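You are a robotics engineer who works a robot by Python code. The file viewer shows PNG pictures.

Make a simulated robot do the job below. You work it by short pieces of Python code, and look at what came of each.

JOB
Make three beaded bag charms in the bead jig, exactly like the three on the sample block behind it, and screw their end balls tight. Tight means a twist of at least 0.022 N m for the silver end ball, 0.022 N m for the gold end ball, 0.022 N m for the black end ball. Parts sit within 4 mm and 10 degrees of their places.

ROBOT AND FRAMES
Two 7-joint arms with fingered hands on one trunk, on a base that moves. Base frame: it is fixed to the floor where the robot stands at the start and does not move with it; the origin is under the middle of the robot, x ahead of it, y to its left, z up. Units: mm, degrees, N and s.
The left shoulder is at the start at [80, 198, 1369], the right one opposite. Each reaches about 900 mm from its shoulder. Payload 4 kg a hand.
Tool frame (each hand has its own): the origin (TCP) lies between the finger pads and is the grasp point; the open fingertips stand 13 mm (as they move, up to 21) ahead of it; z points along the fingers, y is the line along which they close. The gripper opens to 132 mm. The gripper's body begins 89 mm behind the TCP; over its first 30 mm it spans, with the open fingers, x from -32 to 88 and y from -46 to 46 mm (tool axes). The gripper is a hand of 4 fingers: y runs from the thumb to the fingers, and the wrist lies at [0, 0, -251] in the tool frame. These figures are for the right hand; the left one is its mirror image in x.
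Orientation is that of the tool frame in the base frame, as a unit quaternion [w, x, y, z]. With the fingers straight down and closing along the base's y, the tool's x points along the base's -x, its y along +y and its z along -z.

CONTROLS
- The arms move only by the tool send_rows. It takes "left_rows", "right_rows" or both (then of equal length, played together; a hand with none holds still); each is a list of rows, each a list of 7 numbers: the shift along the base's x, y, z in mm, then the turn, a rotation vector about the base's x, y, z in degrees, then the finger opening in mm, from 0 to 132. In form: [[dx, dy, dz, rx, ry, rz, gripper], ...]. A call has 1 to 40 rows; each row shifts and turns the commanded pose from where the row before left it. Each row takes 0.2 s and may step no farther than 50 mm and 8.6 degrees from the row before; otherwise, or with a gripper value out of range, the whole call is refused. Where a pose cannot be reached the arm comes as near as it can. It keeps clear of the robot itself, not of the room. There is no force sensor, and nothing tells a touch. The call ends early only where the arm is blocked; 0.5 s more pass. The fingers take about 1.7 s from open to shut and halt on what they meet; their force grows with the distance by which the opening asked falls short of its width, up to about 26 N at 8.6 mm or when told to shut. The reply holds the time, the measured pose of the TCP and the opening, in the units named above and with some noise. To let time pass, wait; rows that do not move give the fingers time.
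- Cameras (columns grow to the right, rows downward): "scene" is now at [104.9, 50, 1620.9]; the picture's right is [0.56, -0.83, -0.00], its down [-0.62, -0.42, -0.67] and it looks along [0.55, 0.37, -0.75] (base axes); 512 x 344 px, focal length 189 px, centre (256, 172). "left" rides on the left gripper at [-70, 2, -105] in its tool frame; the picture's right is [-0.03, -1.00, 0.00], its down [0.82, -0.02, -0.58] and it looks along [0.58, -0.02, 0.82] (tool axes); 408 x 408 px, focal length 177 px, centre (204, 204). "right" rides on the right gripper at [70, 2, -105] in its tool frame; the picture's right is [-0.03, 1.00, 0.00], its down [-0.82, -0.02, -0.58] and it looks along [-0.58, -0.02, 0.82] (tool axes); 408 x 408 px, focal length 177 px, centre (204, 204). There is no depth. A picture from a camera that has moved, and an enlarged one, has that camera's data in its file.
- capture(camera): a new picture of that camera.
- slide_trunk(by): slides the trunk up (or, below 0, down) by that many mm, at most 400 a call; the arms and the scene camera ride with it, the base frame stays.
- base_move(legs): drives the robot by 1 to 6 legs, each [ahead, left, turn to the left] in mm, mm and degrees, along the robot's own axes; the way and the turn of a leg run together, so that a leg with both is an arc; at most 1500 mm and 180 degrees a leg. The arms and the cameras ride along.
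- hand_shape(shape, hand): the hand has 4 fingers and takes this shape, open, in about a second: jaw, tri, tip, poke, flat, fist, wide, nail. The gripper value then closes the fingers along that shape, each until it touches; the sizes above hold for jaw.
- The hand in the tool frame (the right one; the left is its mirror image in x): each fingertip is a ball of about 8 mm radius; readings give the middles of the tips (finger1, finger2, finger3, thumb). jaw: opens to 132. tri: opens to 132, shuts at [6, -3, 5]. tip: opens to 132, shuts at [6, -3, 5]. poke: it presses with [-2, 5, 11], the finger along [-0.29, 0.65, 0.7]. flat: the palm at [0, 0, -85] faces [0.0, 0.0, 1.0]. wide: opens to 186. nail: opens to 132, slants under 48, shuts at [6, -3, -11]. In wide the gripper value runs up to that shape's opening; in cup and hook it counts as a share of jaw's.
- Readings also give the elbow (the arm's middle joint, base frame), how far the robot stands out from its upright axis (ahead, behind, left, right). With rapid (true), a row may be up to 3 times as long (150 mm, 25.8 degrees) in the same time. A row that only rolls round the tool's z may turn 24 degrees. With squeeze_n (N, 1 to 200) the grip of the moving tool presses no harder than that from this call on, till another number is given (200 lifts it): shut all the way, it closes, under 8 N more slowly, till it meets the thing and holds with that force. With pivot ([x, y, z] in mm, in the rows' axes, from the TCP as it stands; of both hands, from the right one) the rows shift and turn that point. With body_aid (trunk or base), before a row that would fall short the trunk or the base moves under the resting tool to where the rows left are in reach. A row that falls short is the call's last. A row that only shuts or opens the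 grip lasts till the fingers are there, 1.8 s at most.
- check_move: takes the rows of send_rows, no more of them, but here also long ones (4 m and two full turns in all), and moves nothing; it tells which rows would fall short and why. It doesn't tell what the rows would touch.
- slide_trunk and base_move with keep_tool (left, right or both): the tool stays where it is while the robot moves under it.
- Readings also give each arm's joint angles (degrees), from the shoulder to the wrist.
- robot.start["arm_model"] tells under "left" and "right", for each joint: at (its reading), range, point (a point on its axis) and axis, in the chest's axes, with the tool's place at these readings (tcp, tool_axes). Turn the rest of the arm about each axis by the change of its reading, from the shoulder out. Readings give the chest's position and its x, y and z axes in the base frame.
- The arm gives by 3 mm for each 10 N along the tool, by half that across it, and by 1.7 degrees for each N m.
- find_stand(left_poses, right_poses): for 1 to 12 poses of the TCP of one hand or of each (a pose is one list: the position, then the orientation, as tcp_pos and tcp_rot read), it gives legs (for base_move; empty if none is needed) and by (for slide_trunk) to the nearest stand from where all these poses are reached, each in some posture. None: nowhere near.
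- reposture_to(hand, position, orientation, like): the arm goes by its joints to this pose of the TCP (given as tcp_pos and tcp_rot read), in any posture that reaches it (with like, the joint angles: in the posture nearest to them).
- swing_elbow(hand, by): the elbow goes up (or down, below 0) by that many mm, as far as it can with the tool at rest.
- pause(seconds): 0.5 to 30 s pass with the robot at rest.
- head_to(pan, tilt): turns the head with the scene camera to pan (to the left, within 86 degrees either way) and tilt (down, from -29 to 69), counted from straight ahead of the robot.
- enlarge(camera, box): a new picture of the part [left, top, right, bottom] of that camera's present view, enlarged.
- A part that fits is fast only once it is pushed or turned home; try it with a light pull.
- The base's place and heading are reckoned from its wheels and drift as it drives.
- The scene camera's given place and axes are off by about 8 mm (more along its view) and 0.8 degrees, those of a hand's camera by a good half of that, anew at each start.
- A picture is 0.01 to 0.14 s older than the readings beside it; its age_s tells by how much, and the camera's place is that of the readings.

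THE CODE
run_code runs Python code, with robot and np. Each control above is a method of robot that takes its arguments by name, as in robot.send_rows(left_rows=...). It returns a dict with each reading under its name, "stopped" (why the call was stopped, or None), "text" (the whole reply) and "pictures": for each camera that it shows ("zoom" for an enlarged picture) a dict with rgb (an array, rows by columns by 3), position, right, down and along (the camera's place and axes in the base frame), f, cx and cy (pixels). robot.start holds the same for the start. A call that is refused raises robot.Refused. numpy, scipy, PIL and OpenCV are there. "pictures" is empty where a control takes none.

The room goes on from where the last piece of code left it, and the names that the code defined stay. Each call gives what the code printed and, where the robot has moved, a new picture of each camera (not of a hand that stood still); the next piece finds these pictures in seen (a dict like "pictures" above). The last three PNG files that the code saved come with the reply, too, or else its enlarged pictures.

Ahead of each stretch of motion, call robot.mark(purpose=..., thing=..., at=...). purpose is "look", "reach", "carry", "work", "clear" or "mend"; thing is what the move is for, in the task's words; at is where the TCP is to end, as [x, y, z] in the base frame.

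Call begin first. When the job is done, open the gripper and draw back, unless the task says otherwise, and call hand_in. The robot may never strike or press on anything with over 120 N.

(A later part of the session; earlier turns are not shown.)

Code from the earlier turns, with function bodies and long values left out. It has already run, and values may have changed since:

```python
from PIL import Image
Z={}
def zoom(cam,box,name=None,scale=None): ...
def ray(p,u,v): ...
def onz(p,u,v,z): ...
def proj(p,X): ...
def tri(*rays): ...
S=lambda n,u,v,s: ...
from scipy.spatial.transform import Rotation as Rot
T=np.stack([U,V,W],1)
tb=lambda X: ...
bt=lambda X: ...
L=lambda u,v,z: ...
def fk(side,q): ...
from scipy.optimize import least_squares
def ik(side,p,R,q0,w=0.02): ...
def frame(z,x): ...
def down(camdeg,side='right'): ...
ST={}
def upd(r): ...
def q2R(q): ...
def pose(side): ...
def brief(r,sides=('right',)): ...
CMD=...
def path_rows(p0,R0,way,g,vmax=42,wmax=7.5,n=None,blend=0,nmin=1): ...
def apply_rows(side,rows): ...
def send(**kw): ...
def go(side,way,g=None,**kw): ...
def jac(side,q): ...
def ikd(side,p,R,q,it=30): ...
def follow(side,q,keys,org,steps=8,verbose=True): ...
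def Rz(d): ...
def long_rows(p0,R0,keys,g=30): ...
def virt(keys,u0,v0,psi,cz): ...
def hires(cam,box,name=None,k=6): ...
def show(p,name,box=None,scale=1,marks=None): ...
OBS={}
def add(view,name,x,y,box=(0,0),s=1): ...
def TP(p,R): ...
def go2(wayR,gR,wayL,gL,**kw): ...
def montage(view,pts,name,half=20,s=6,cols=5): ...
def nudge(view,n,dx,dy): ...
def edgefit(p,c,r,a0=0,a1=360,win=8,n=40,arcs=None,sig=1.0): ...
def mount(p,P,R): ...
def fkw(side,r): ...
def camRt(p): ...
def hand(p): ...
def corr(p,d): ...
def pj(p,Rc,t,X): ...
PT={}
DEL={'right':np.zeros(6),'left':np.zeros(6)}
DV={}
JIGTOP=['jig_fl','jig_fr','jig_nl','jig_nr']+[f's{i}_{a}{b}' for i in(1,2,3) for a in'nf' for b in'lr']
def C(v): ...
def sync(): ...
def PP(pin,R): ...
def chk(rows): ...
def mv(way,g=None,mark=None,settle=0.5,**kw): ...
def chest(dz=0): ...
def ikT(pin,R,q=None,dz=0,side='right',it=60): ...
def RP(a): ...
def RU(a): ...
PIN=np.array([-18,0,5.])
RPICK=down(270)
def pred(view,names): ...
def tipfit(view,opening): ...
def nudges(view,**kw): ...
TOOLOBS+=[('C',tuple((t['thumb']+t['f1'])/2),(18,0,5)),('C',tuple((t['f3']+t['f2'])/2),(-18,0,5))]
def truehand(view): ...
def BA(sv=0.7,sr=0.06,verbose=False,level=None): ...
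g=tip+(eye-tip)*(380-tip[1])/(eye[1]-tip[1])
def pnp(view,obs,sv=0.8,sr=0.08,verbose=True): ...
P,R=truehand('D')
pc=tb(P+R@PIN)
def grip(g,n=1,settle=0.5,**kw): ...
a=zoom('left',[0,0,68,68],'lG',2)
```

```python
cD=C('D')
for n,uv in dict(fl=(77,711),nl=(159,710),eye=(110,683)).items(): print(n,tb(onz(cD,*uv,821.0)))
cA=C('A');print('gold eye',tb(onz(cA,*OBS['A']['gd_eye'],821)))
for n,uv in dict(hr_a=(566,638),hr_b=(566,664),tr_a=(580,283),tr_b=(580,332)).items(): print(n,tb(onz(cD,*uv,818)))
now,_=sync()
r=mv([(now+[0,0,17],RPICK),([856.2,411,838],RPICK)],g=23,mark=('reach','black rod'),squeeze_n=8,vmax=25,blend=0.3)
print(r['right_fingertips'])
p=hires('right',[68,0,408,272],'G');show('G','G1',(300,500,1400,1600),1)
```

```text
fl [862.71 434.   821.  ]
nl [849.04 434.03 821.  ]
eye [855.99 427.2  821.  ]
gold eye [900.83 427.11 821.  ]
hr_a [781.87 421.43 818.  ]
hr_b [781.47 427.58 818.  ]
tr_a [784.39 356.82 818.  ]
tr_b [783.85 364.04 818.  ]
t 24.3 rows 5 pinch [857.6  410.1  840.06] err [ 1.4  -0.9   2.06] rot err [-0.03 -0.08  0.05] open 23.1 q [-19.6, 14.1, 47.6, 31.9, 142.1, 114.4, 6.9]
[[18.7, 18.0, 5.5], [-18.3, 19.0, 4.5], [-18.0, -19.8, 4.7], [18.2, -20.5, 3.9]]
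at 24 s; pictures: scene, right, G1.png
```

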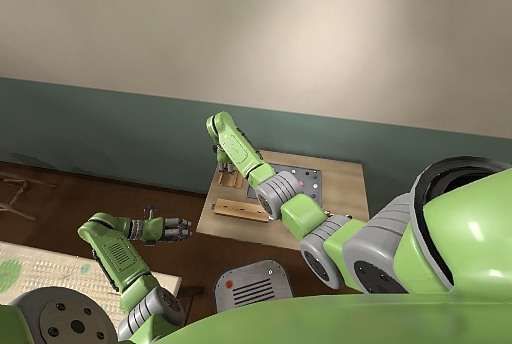

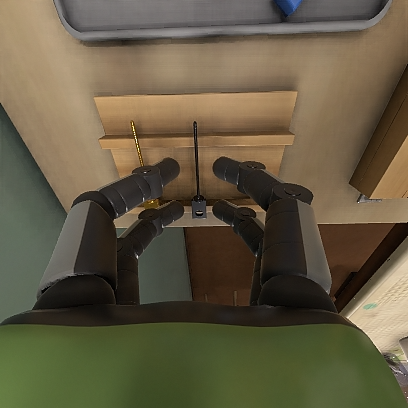

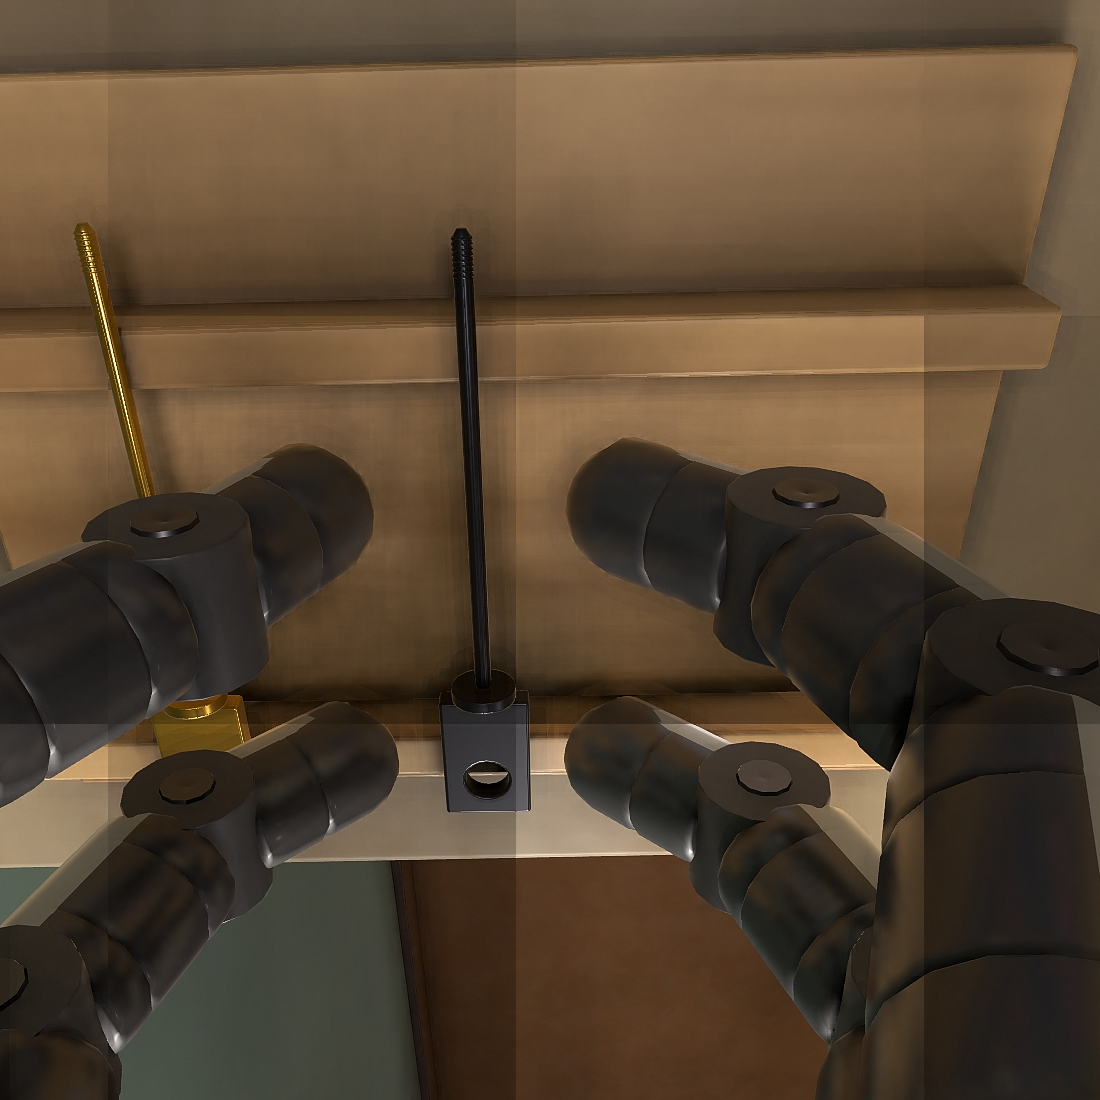

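```python
OBS['D']=dict(sv_tip=(365,249),sv_h_fr=(340,614),sv_h_nr=(427,613),sv_h_nl=(427,707),sv_h_fl=(348,708),sv_eye=(386,681),rack_nr=(602,37),bk_h_fl=(77,711),bk_h_nl=(159,710),bk_eye=(110,683),hr_a=(566,638),hr_b=(566,664))
for n,(x,y) in dict(rack_nr=(1075,49),bk_tip=(461,229),gd_tip=(82,225),tr_na=(1061,309),tr_nb=(1048,364),bk_h_fr=(443,704),bk_h_nr=(528,702),bk_h_nl=(530,810),bk_h_fl=(449,811),bk_eye=(487,780)).items(): add('G',n,x,y,(300,500),1)
for n,(x,y) in dict(tr_na=(852,714),tr_nb=(852,751),tr_fa=(96,735),tr_fb=(109,771)).items(): add('B',n,x,y,(0,0),0.85)
for n,(x,y) in dict(tr_na=(514,752),tr_nb=(533,760),tr_fa=(347,1113),tr_fb=(362,1120)).items(): add('A',n,x,y,(800,0),1)
OBS['G']['rack_fr']=tuple(proj(C('G'),PT['rack_fr']))
OBS['G']['tr_fa']=tuple(proj(C('G'),bt([930.5,356.8,818])));OBS['G']['tr_fb']=tuple(proj(C('G'),bt([930.5,364,818])))
montage('G',OBS['G'],'mG');montage('B',{k:OBS['B'][k] for k in('tr_na','tr_nb','tr_fa','tr_fb')},'mB');montage('A',{k:OBS['A'][k] for k in('tr_na','tr_nb','tr_fa','tr_fb')},'mA')
```

```text
at 24 s; pictures: mG.png, mB.png, mA.png
```

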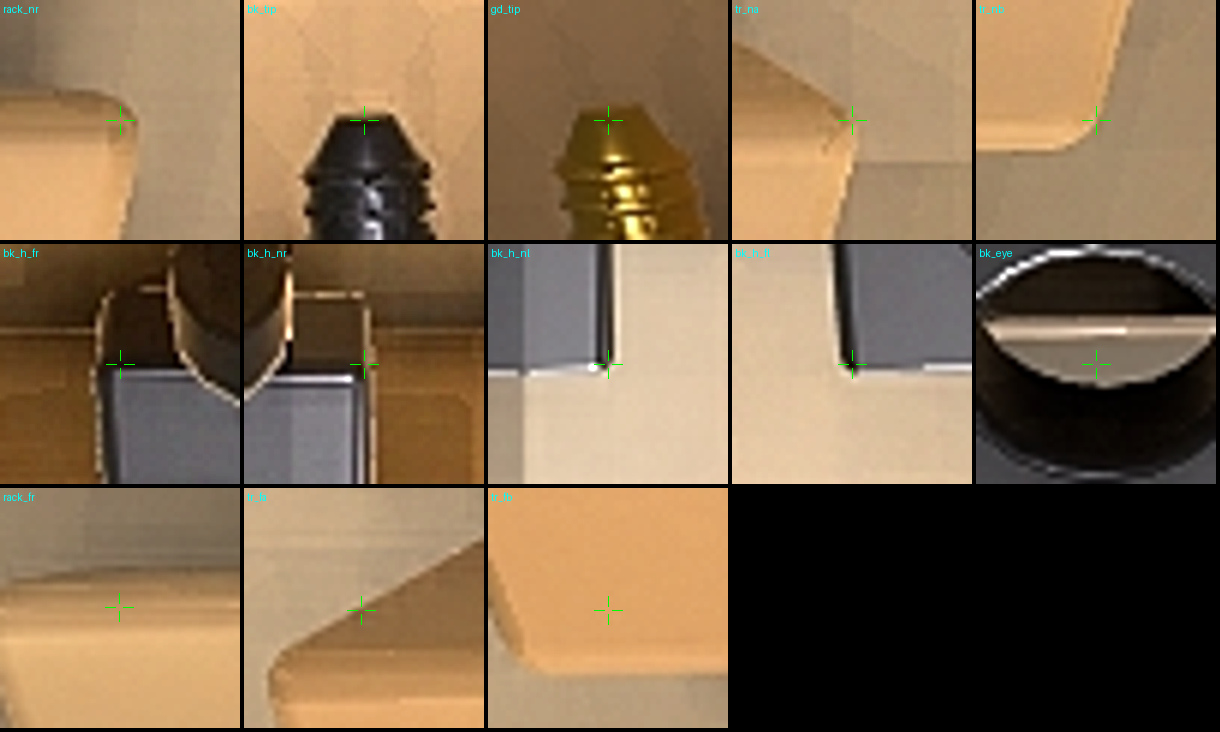

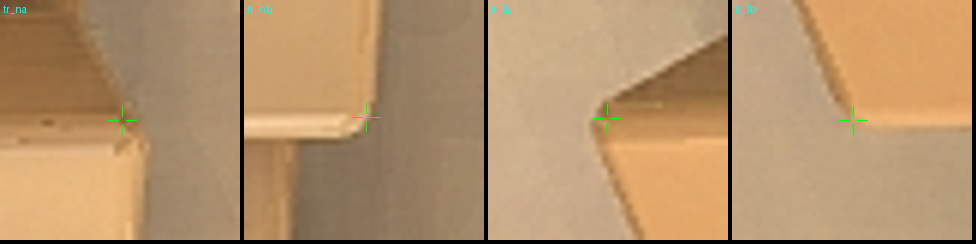

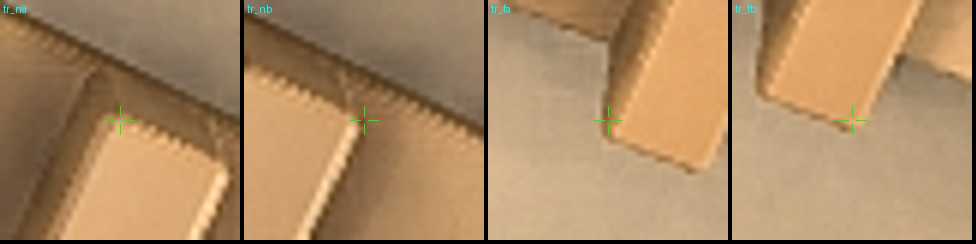

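```python
nudges('G',rack_nr=(5,0),tr_na=(-8,12),tr_nb=(-12,22),bk_h_fr=(-10,8),bk_h_nr=(2,12),bk_h_nl=(0,5),bk_h_fl=(-3,5),rack_fr=(-120,5),tr_fa=(-85,70),tr_fb=(-75,55),gd_tip=(0,-10),bk_tip=(0,-3))
nudges('B',tr_na=(10,18),tr_nb=(-4,10),tr_fa=(-4,8),tr_fb=(4,4));nudges('A',tr_na=(-12,-2),tr_nb=(-8,6),tr_fa=(4,14),tr_fb=(-2,8))
for n in('rack_nr','rack_fr'):
    for v in OBS: OBS[v].pop(n,None)
    PT.pop(n,None)
LEV=[JIGTOP,['bk_tip','gd_tip','sv_tip'],['sv_eye','sv_h_fl','sv_h_fr','sv_h_nl','sv_h_nr','bk_eye','bk_h_fl','bk_h_nl'],['tr_na','tr_nb','tr_fa','tr_fb']]
t=tipfit('G',23.1)
TOOLOBS+=[('G',tuple((t['thumb']+t['f1'])/2),(18,-0.6,5)),('G',tuple((t['f3']+t['f2'])/2),(-18,0,5))]
BA(verbose=['sv_tip','sv_eye','bk_tip','bk_eye','bk_h_fl','bk_h_nl','gd_tip','s1_nl','tr_na','tr_nb','tr_fa','tr_fb'])
P,R=truehand('G');pc=tb(P+R@PIN);print('pinch',pc,np.degrees(Rot.from_matrix(T.T@R@RPICK.T).as_rotvec()))
```

```text
thumb [-4.42 -2.92] dist 129.4 130.5 tool [ 18.36 -20.03   5.05]
f1 [-7.31 -2.87] dist 134.5 128.8 tool [18.28 18.7   5.22]
f3 [-4.2   1.94] dist 145.8 148.5 tool [-18.15 -20.12   4.77]
f2 [-2.47  1.24] dist 144.8 146.9 tool [-18.15  19.21   4.93]
dR [ 4.04  4.29 -6.04  0.24  0.26 -0.17] sd [0.51 0.39 0.72 0.12 0.19 0.24] dL [-1.8  -0.27 -0.44 -0.08  0.18 -0.03]
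A rms 0.48 max 1.6 [ 0.7   0.26  0.09 -0.01  0.04  0.  ]
B rms 0.41 max 0.9 [-1.32 -0.08  0.13 -0.   -0.07  0.02]
LB rms 0.87 max 2.4 [-0.09 -0.01 -0.02 -0.    0.   -0.  ]
C rms 0.40 max 0.9 [-0.39  0.24 -0.56  0.01 -0.01  0.  ]
D rms 0.94 max 2.3 [ 0.34 -0.2  -0.61 -0.    0.02 -0.03]
G rms 0.26 max 0.5 [ 1.42 -0.62  0.56  0.01  0.02 -0.  ]
bk_eye [856.77 428.11 820.56] [0.6  0.83 1.04]
bk_h_fl [863.41 434.69 820.62] [0.63 0.86 1.04]
bk_h_nl [849.84 434.8  820.57] [0.61 0.84 1.04]
bk_tip [857.01 346.47 818.84] [0.53 0.68 1.19]
gd_tip [901.94 345.05 818.85] [0.66 0.8  1.21]
s1_nl [676.87 377.13 827.99] [0.67 0.78 0.96]
sv_eye [811.78 428.09 820.68] [0.58 0.79 1.03]
sv_tip [811.96 351.35 818.9 ] [0.5  0.64 1.2 ]
tr_fa [931.01 358.08 817.46] [0.75 0.88 1.11]
tr_fb [930.83 365.01 817.49] [0.75 0.9  1.11]
tr_na [782.57 357.6  817.46] [0.54 0.61 1.1 ]
tr_nb [782.42 364.62 817.47] [0.54 0.62 1.09]
pinch [856.14 409.93 839.24] [-0.04 -0.07  0.06]
at 24 s; pictures: none, as the robot has not moved
```

```python
def setfrom(view):
    P,R=truehand(view);CMD['right'][0]=P;CMD['right'][1]=R;return est()
def est(): return tb(CMD['right'][0]+CMD['right'][1]@PIN),T.T@CMD['right'][1]
def reading():
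    p=robot.capture(camera='right')['pictures']['right'];P,R=hand(p);return tb(P+R@PIN),T.T@R
def mv(way,g=None,mark=None,settle=0.5,**kw):
    sk={k:kw.pop(k) for k in ('squeeze_n',) if k in kw}
    w=[PP(*x) for x in way]
    rows=path_rows(*CMD['right'][:2],w,CMD['right'][2] if g is None else g,**kw)
    if not chk(rows): raise RuntimeError('not in reach')
    if mark: robot.mark(purpose=mark[0],thing=mark[1],at=[float(x) for x in w[-1][0]])
    r=send(right_rows=rows,**sk)
    if 'short' in r['text'] or 'blocked' in r['text']: print(r['text'])
    if settle: r=upd(robot.pause(seconds=settle))
    P,R=pose('right');p=tb(P+R@PIN);R=T.T@R
    print('t',r['clock'],'rows',len(rows),'read',p,'diff',p-way[-1][0],'rot',np.degrees(Rot.from_matrix(R@way[-1][1].T).as_rotvec()),'open',r['right_opening'],'q',r['right_joint angles'])
    return r
print(setfrom('G'))
r=mv([([856.9,385.5,831],RPICK),([856.9,385.0,818.9],RPICK)],g=10,vmax=12,blend=0.5)
print(r['right_fingertips'])
p=hires('right',[68,68,340,272],'H');
o=pred('H',['bk_tip','gd_tip','tr_na','tr_nb','tr_fa','tr_fb','bk_eye','bk_h_fl','bk_h_nl']);OBS['H']=o;montage('H',o,'mH');show('H','H1',(400,400,1224,1224))
```

```text
(array([856.14, 409.93, 839.24]), array([[ 0., -1.,  0.],
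       [-1., -0., -0.],
       [ 0., -0., -1.]]))
t 26.3 rows 5 read [856.59 385.73 818.14] diff [-0.31  0.73 -0.76] rot [-0.19 -0.13  0.08] open 10.2 q [-17.5, 9.9, 47.8, 34.4, 143.2, 112.2, 6.0]
[[18.0, 12.8, 5.4], [-17.6, 13.3, 4.6], [-18.2, -12.5, 5.3], [18.0, -12.9, 5.3]]
at 26 s; pictures: scene, right, mH.png, H1.png
```

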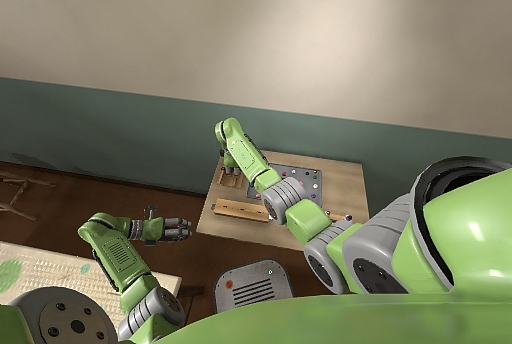

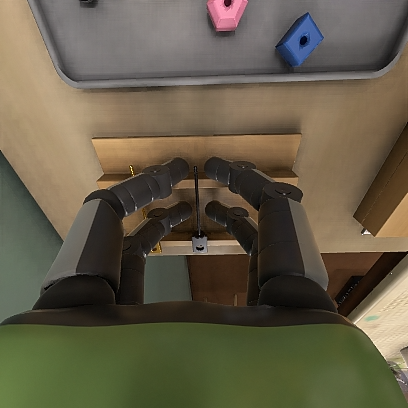

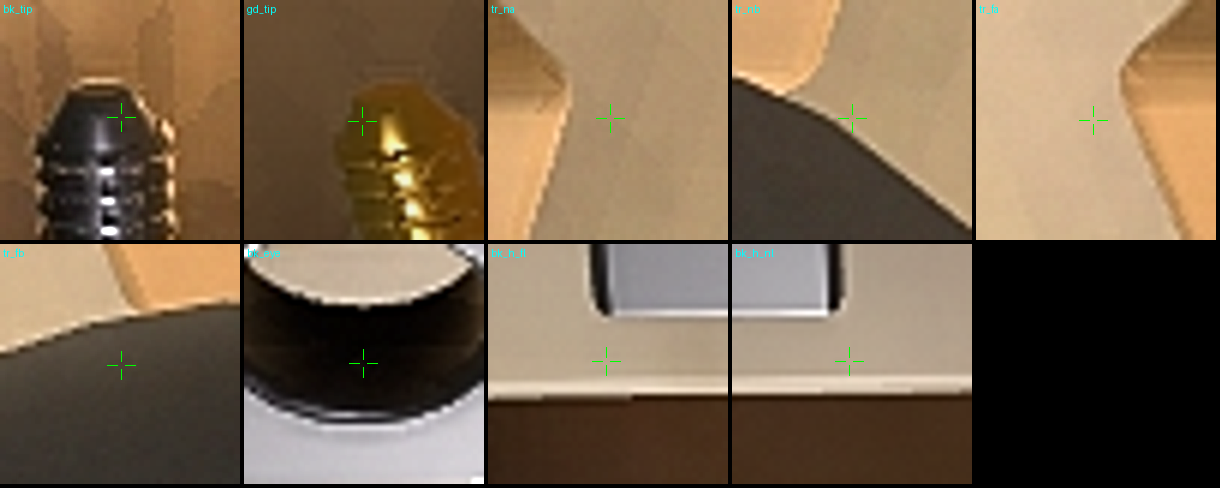

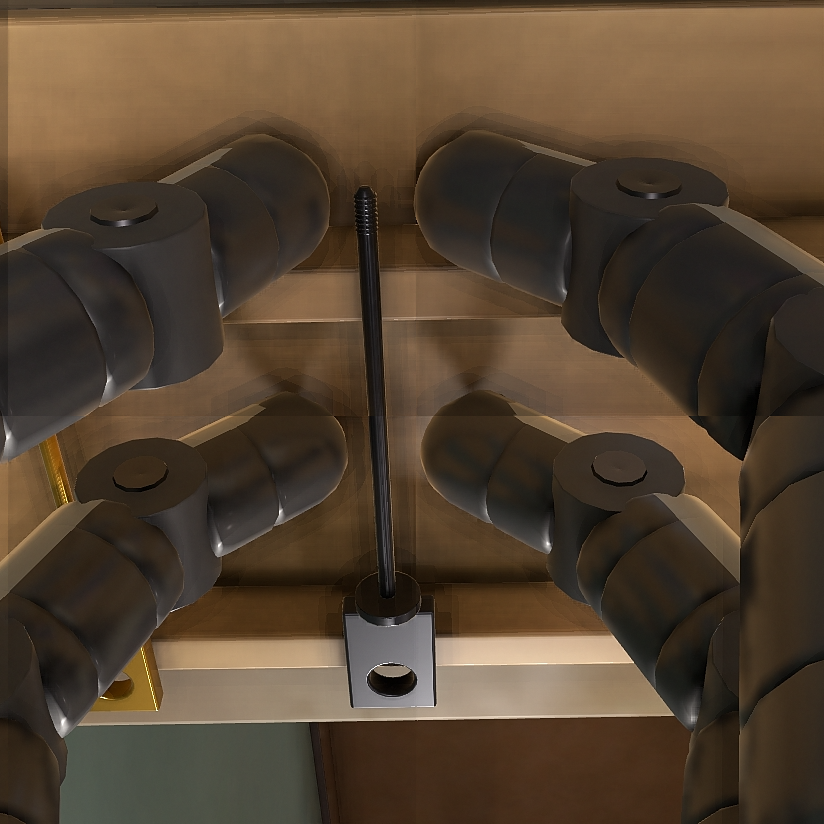

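```python
nudges('H',bk_tip=(-18,-30),gd_tip=(25,-34),tr_na=(-48,-35),tr_nb=(-38,-38),tr_fa=(35,-42),tr_fb=None,bk_eye=(0,-48),bk_h_fl=(0,-48),bk_h_nl=(-12,-48))
pnp('H',OBS['H'],sv=1.5,sr=0.1);print(setfrom('H'))
P,R=truehand('H')
for n in('bk_tip','bk_eye'): print(n,R.T@(PT[n]-P))
t=tipfit('H',10.2)
```

```text
pnp H [ 0.31  0.96 -1.39  0.01 -0.05 -0.02] rms 0.67 max 1.9
(array([856.57, 385.69, 817.22]), array([[ 0., -1.,  0.],
       [-1., -0., -0.],
       [ 0., -0., -1.]]))
bk_tip [21.22 -0.42  3.42]
bk_eye [-60.42  -0.22   1.63]
thumb [-0.57  2.94] dist 127.0 130.9 tool [ 17.69 -13.18   4.85]
f1 [-1.92  2.84] dist 132.5 129.6 tool [17.7  12.87  4.88]
f3 [1.01 8.34] dist 147.1 148.8 tool [-18.94 -12.98   4.32]
f2 [ 4.59 10.25] dist 142.1 147.7 tool [-19.13  13.71   4.12]
at 26 s; pictures: none, as the robot has not moved
```

```python
def tipfit(view,opening):
    c=C(view);P,R=truehand(view);out={}
    for nm,x,s,arc in (('thumb',18,-1,(-100,50)),('f1',18,1,(125,280)),('f3',-18,-1,(-95,45)),('f2',-18,1,(130,275))):
        X=P+R@np.array([x,s*(opening/2+8),5]);uv=proj(c,X);r_=c['f']*8/((X-c['position'])@c['along'])
        cc,ha,pts,res=edgefit(view,uv,r_*0.97,*arc);out[nm]=cc
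        o_,d=ray(c,*cc);Xt=R.T@(o_+d*np.linalg.norm(X-o_)-P);print(nm,cc-uv,'tool',Xt)
    return out
r=mv([([856.9,385.2,818.75],RPICK)],g=6.5,settle=0)
def quick(name,box=(136,136,272,272)):
    p=robot.enlarge(camera='right',box=list(box))['pictures']['zoom'];p['cam']='right';Z[name]=p;return p
def strip(names,out,scale=1.5):
    im=np.concatenate([Z[n]['rgb'] for n in names],1);im=np.clip(255*(im/255.)**0.7,0,255).astype(np.uint8)
    Image.fromarray(im).resize((int(im.shape[1]*scale),int(im.shape[0]*scale)),Image.LANCZOS).save(out+'.png')
quick('q0',(150,150,260,260))
r=grip(1.5,settle=0,squeeze_n=5);quick('q1',(150,150,260,260))
r=upd(robot.pause(seconds=1.0));print(r['clock'],r['right_opening'],r['right_fingertips']);quick('q2',(150,150,260,260))
strip(['q0','q1','q2'],'Q',1.25)
```

```text
t 26.9 rows 1 read [858.03 383.73 819.64] diff [ 1.13 -1.47  0.89] rot [-0.19 -0.13  0.08] open 7.5 q [-17.4, 9.8, 48.0, 34.4, 143.1, 112.4, 5.7]
t 27.8 open 0.0 [[17.7, 7.1, 5.0], [-17.4, 7.4, 4.3], [-18.1, -6.1, 5.5], [18.0, -6.6, 5.0]]
28.8 0.0 [[17.7, 7.1, 5.0], [-17.4, 7.4, 4.3], [-18.1, -6.1, 5.5], [18.0, -6.6, 5.0]]
at 29 s; pictures: scene, right, Q.png
```

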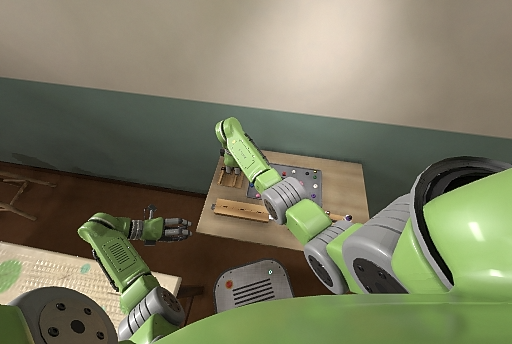

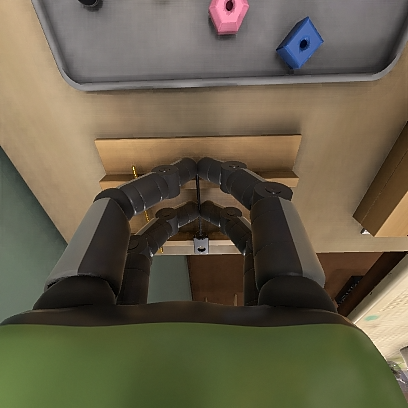

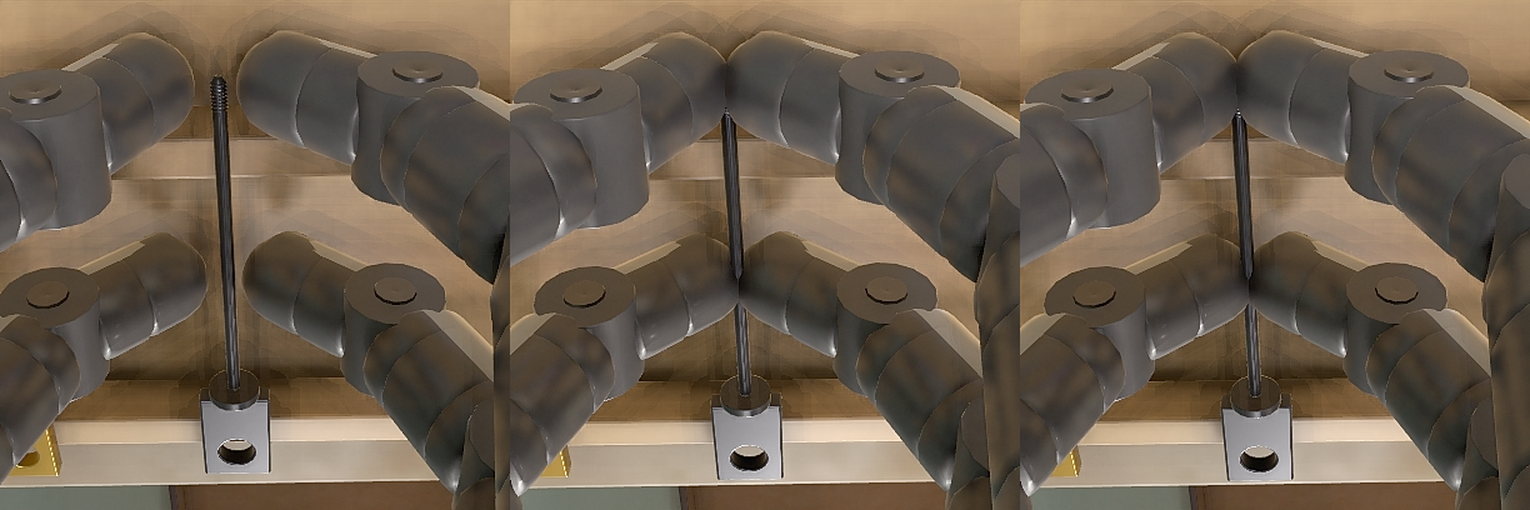

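```python
p=hires('right',[136,136,272,272],'I0')
robot.mark(purpose='carry',thing='black rod',at=list(map(float,PP([856.9,385.2,823],RPICK)[0])))
r=mv([([856.9,385.2,823],RPICK)],nmin=2,settle=0.5);print(r['right_fingertips'])
p=hires('right',[136,136,272,272],'I1')
strip(['I0','I1'],'Q',1)
```

```text
t 29.9 rows 2 read [857.37 383.91 822.17] diff [ 0.47 -1.29 -0.83] rot [-0.1  -0.06 -0.01] open 0.0 q [-17.4, 9.4, 48.8, 34.6, 142.6, 113.3, 5.3]
[[18.1, 4.3, 3.7], [-17.1, 2.7, 3.1], [-18.3, -2.3, 3.1], [17.7, -5.4, 3.8]]
at 30 s; pictures: scene, right, Q.png
```

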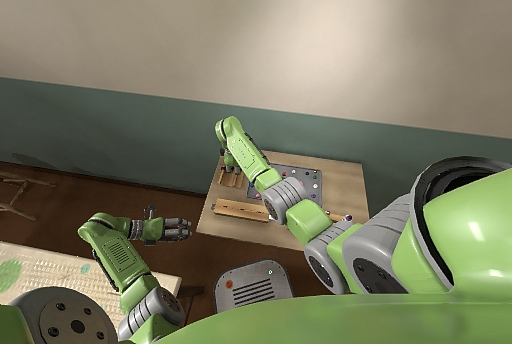

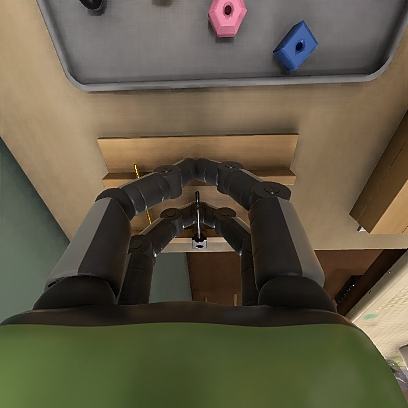

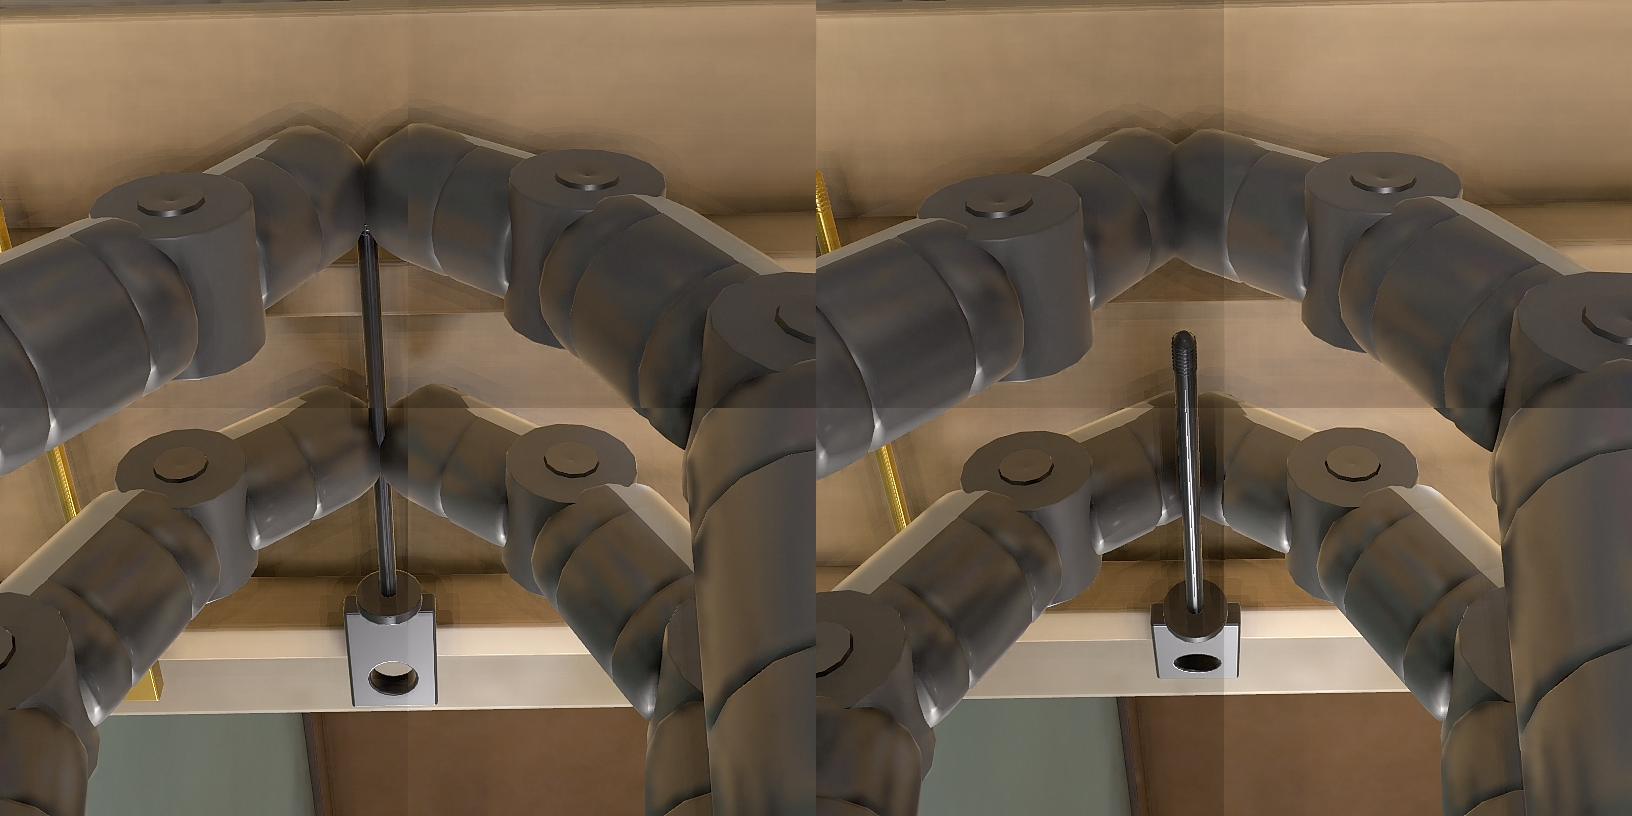

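```python
def anchor(view):
    """set the per-view correction so that the picture's hand pose equals my estimate"""
    p=Z[view];P,R=CMD['right'][:2]
    f=lambda d:(DV.__setitem__(view,d),np.r_[truehand(view)[0]-P,np.degrees(Rot.from_matrix(truehand(view)[1]@R.T).as_rotvec())])[1]
    DV[view]=least_squares(f,np.zeros(6)).x
anchor('I1');c=C('I1')
def rodfit(c,obs,x0,Lr,c2=None,obs2=None):
    """rod frame: origin at the plate's end centre, a along the shank, w across the plate, n plate normal"""
    def model(x):
        R=x0[1]@Rot.from_rotvec(np.radians(x[3:])).as_matrix();return x0[0]+x[:3],R
    def f(x):
        o,R=model(x);res=[proj(c,bt(o+R@np.array(X,float)))-uv for X,uv in obs]
        if c2 is not None: res+=[proj(c2,bt(o+R@np.array(X,float)))-uv for X,uv in obs2]
        return np.r_[np.concatenate(res),x/np.array([20,20,20,20,20,20])]
    s=least_squares(f,np.zeros(6));o,R=model(s.x);print('rod fit rms %.2f'%np.sqrt((s.fun[:-6]**2).mean()),'end',o,'axis',R[:,0],'width',R[:,1],'tip',o+R[:,0]*Lr,'sd',np.sqrt(np.diag(np.linalg.inv(s.jac.T@s.jac))));return o,R
R0=np.array([[0,-1,0],[1,0,0],[0,0,1.]]).T
o,R=rodfit(c,[((88.3,0,0),(368,338)),((0,6.6,1.5),(341,678)),((0,-6.6,1.5),(421,677)),((6.7,0,1.5),(381,663)),((21.1,6.6,1.5),(337,624)),((21.1,-6.6,1.5),(422,623))],(np.array([857,434.7,819]),R0),88.3)
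```

```text
rod fit rms 0.86 end [858.11 438.86 816.1 ] axis [-0.02 -0.95  0.32] width [ 1.   -0.02  0.01] tip [856.1  355.3  844.59] sd [0.11 1.38 1.14 0.75 0.5  0.14]
at 30 s; pictures: none, as the robot has not moved
```

```python
r=mv([([856.9,374.3,814.3],RPICK)],mark=('mend','black rod'),n=6,settle=0.3)
p=hires('right',[136,136,272,272],'I2');anchor('I2')
strip(['I1','I2'],'Q',1)
```

```text
Traceback (most recent call last):
  File "code44", line 2, in <module>
    r=mv([([856.9,374.3,814.3],RPICK)],mark=('mend','black rod'),n=6,settle=0.3)
  File "code39", line 15, in mv
    if settle: r=upd(robot.pause(seconds=settle))
                     ~~~~~~~~~~~^^^^^^^^^^^^^^^^
Refused: 0.3 is not a number from 0.5 to 30
at 32 s; pictures: scene, right
```

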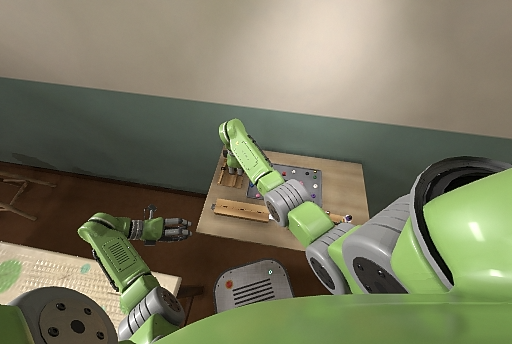

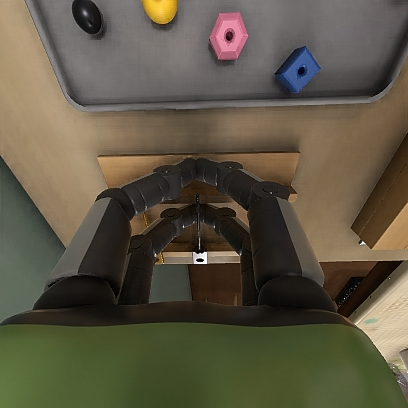

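```python
print(est()[0],ST['right_fingertips'],tb(ST['right_tcp_pos']))
p=hires('right',[136,136,272,272],'I2');anchor('I2')
strip(['I1','I2'],'Q',1)
```

```text
[856.9 374.3 814.3] [[18.1, 4.3, 3.7], [-17.1, 2.7, 3.1], [-18.3, -2.3, 3.1], [17.7, -5.4, 3.8]] [857.36 356.82 818.7 ]
at 32 s; pictures: Q.png
```

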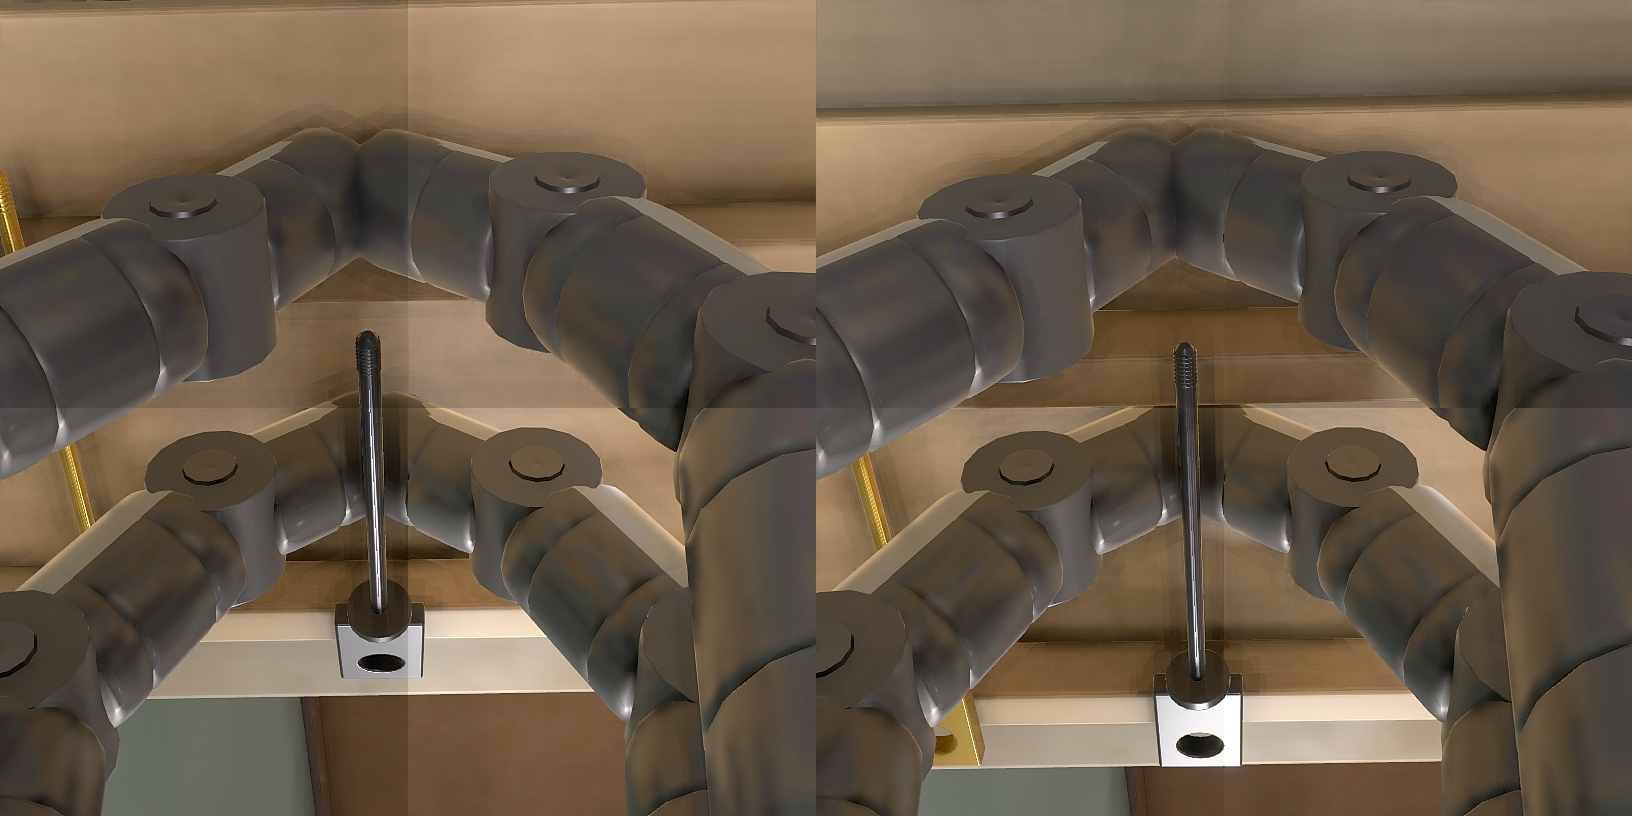

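```python
r=grip(9,settle=0)
p=hires('right',[136,136,272,272],'I3')
r=mv([([856.9,376,835],RPICK),([856.9,441,835],RPICK)],g=9,vmax=25,blend=0.25,mark=('mend','black rod'))
p=hires('right',[0,0,408,272],'J');show('J','J1',(400,300,2000,1500),0.8)
strip(['I2','I3'],'Q',1)
```

```text
t 32.5 open 8.1 [[17.6, 11.4, 4.5], [-18.7, 11.6, 5.3], [-18.7, -12.8, 5.0], [17.4, -11.9, 4.9]]
t 34.7 rows 6 read [859.68 439.72 834.93] diff [ 2.78 -1.28 -0.07] rot [ 0.1   0.06 -0.01] open 8.4 q [-21.6, 22.9, 39.2, 28.9, 144.3, 110.7, 10.8]
at 35 s; pictures: scene, right, J1.png, Q.png
```

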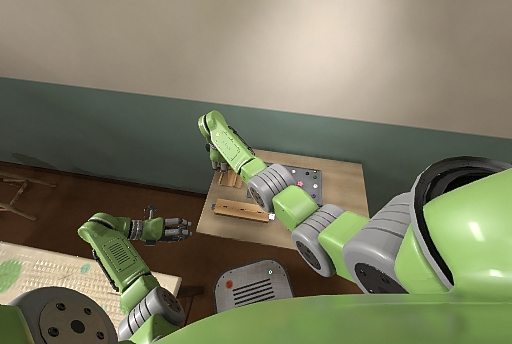

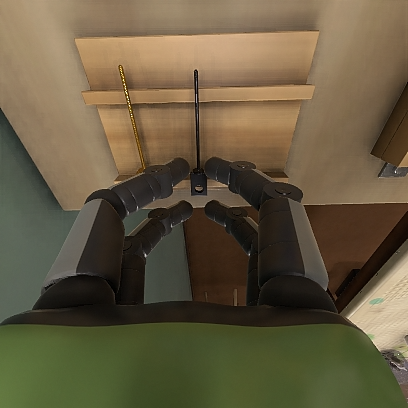

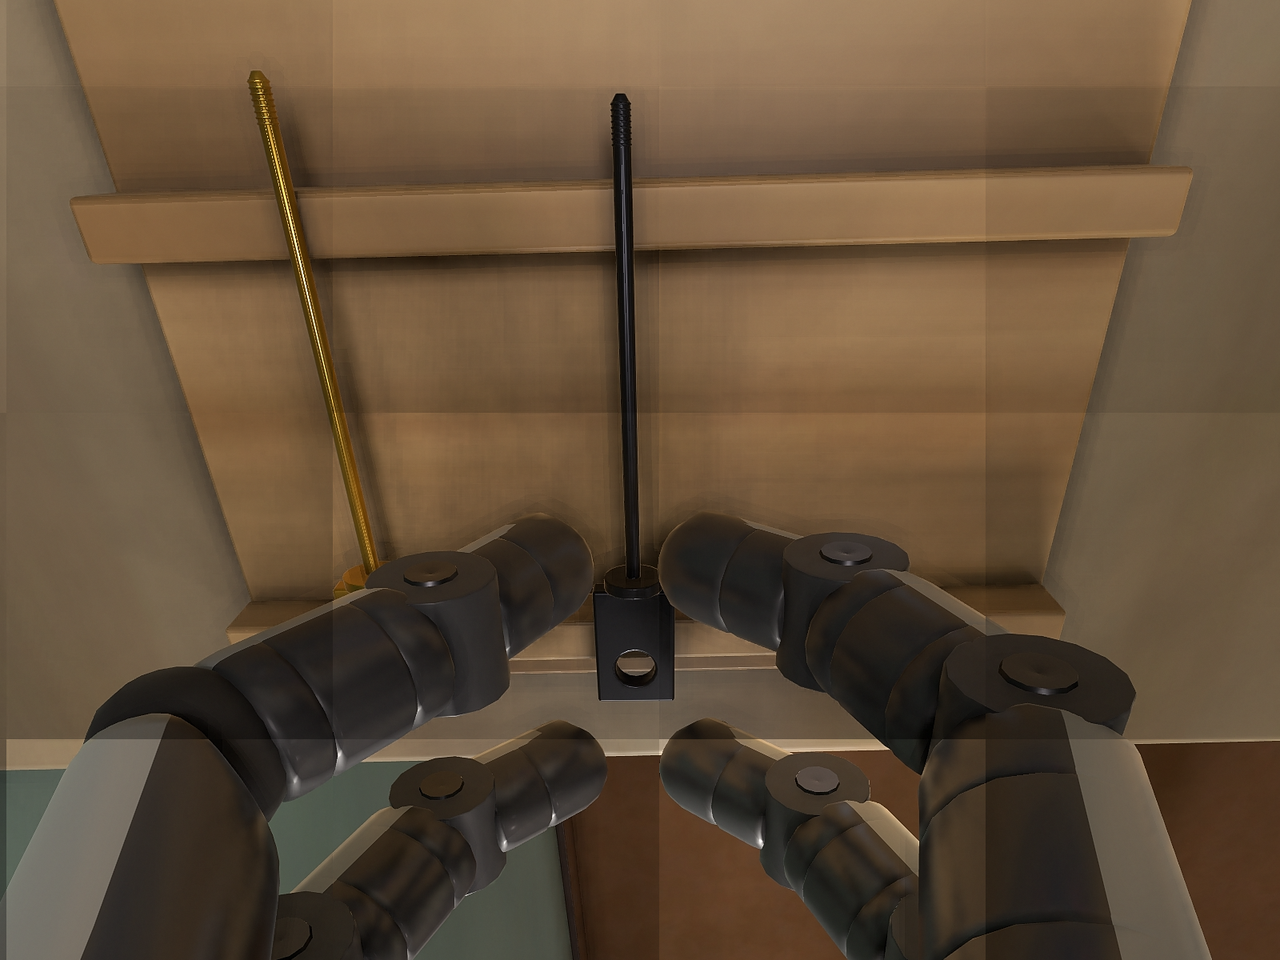

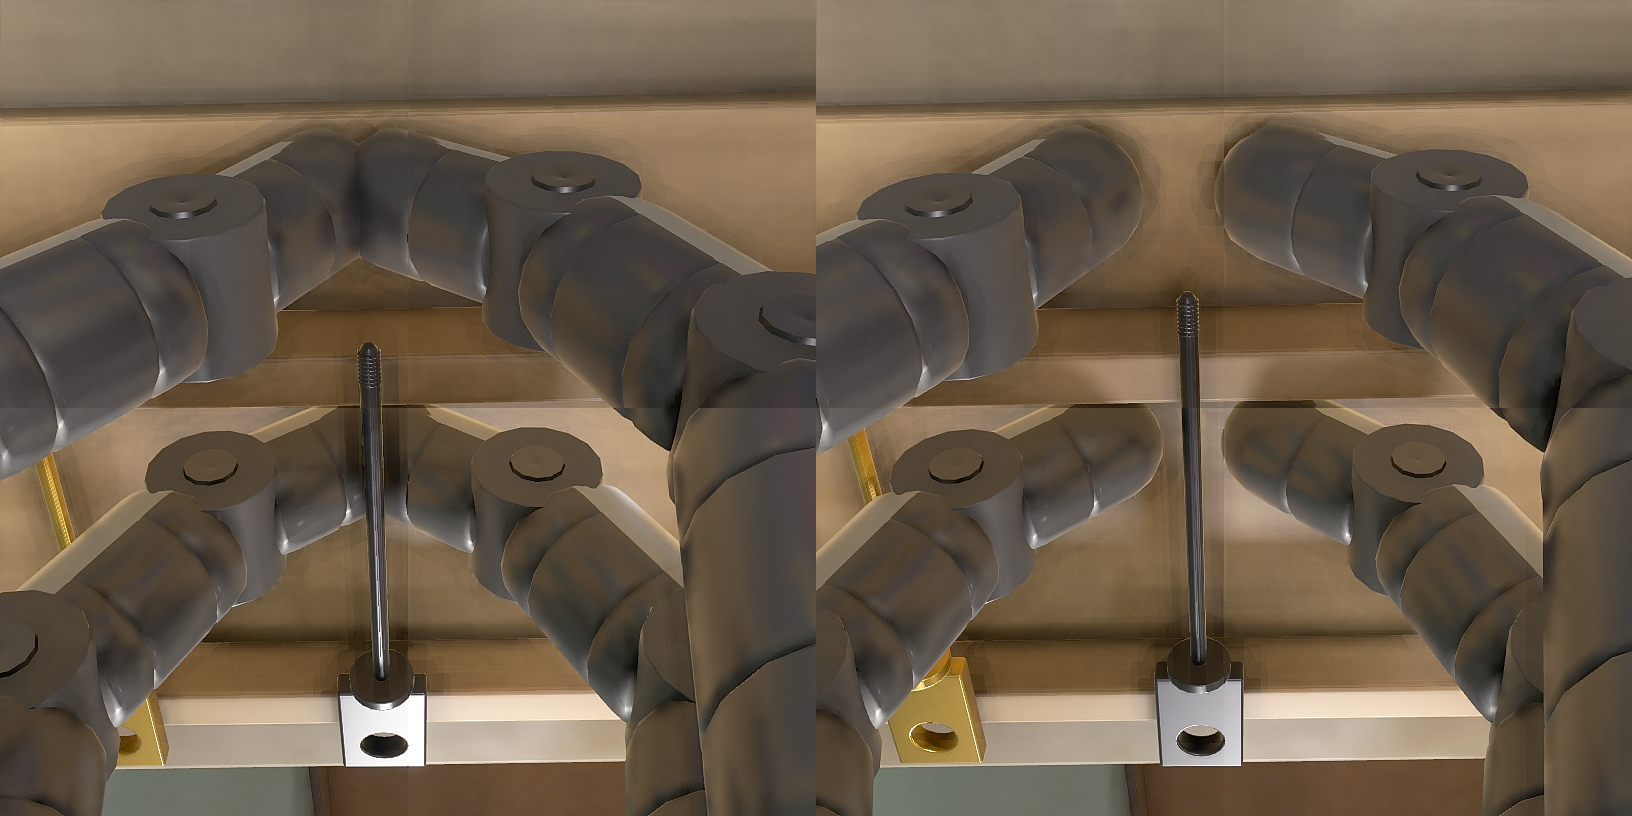

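```python
def D2M(pts,box,s): return {k:(box[0]+x/s,box[1]+y/s) for k,(x,y) in pts.items()}
o=D2M(dict(tr_fa=(72.5,199),tr_fb=(93,261.5),tr_na=(1192,170),tr_nb=(1175,234),gd_tip=(257,73)),(400,300),0.8)
pnp('J',o,sv=1.5,sr=0.1);print(setfrom('J')[0]);c=C('J')
b=D2M(dict(tip=(620,95),fl=(600,699),nl=(674,698),hr_f=(229,631),hr_fb=(234,645),hr_n=(1065,615),hr_b=(520,658)),(400,300),0.8)
B={k:tb(onz(c,*uv,{'tip':818.9,'fl':820.5,'nl':820.5}.get(k,817.5))) for k,uv in b.items()};print(B)
end=(B['fl']+B['nl'])/2;print(end)
```

```text
pnp J [-0.33 -1.23  0.12  0.02 -0.    0.  ] rms 1.46 max 3.4
[858.75 440.81 835.04]
{'tip': array([857.37, 348.19, 818.9 ]), 'fl': array([865.01, 436.1 , 820.5 ]), 'nl': array([851.49, 436.18, 820.5 ]), 'hr_f': array([930.02, 422.38, 817.5 ]), 'hr_fb': array([930.  , 425.19, 817.5 ]), 'hr_n': array([782.74, 422.34, 817.5 ]), 'hr_b': array([879.22, 428.93, 817.5 ])}
[858.25 436.14 820.5 ]
at 35 s; pictures: none, as the robot has not moved
```

```python
r=mv([([858.25,443.5,829],RPICK),([858.25,443.3,820.3],RPICK)],vmax=8,blend=0.3,settle=0)
quick('q0',(150,150,260,260))
r=mv([([858.25,436.6,820.3],RPICK)],n=4,settle=0)
quick('q1',(150,150,260,260))
r=mv([([858.25,438.5,824],RPICK),([858.25,437,832],RPICK),([858.0,413.5,832],RPICK)],g=22,vmax=10,blend=0.4,mark=('reach','black rod'))
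quick('q2',(150,150,260,260));strip(['q0','q1','q2'],'Q',1.25)
p=hires('right',[0,0,408,272],'K');show('K','K1',(400,400,2000,1600),0.8)
```

```text
t 35.7 rows 4 read [859.03 443.89 820.03] diff [ 0.78  0.59 -0.27] rot [ 0.1   0.06 -0.01] open 8.4 q [-21.8, 24.6, 35.7, 28.4, 145.9, 107.5, 12.6]
t 36.8 rows 4 read [857.51 437.92 820.96] diff [-0.74  1.32  0.66] rot [ 0.19  0.13 -0.01] open 8.4 q [-21.4, 22.5, 37.5, 29.4, 145.4, 108.5, 11.7]
t 39.0 rows 6 read [857.02 413.95 833.04] diff [-0.98  0.45  1.04] rot [0.13 0.22 0.08] open 21.9 q [-19.6, 15.6, 44.4, 32.8, 143.0, 113.3, 7.6]
at 39 s; pictures: scene, right, Q.png, K1.png
```

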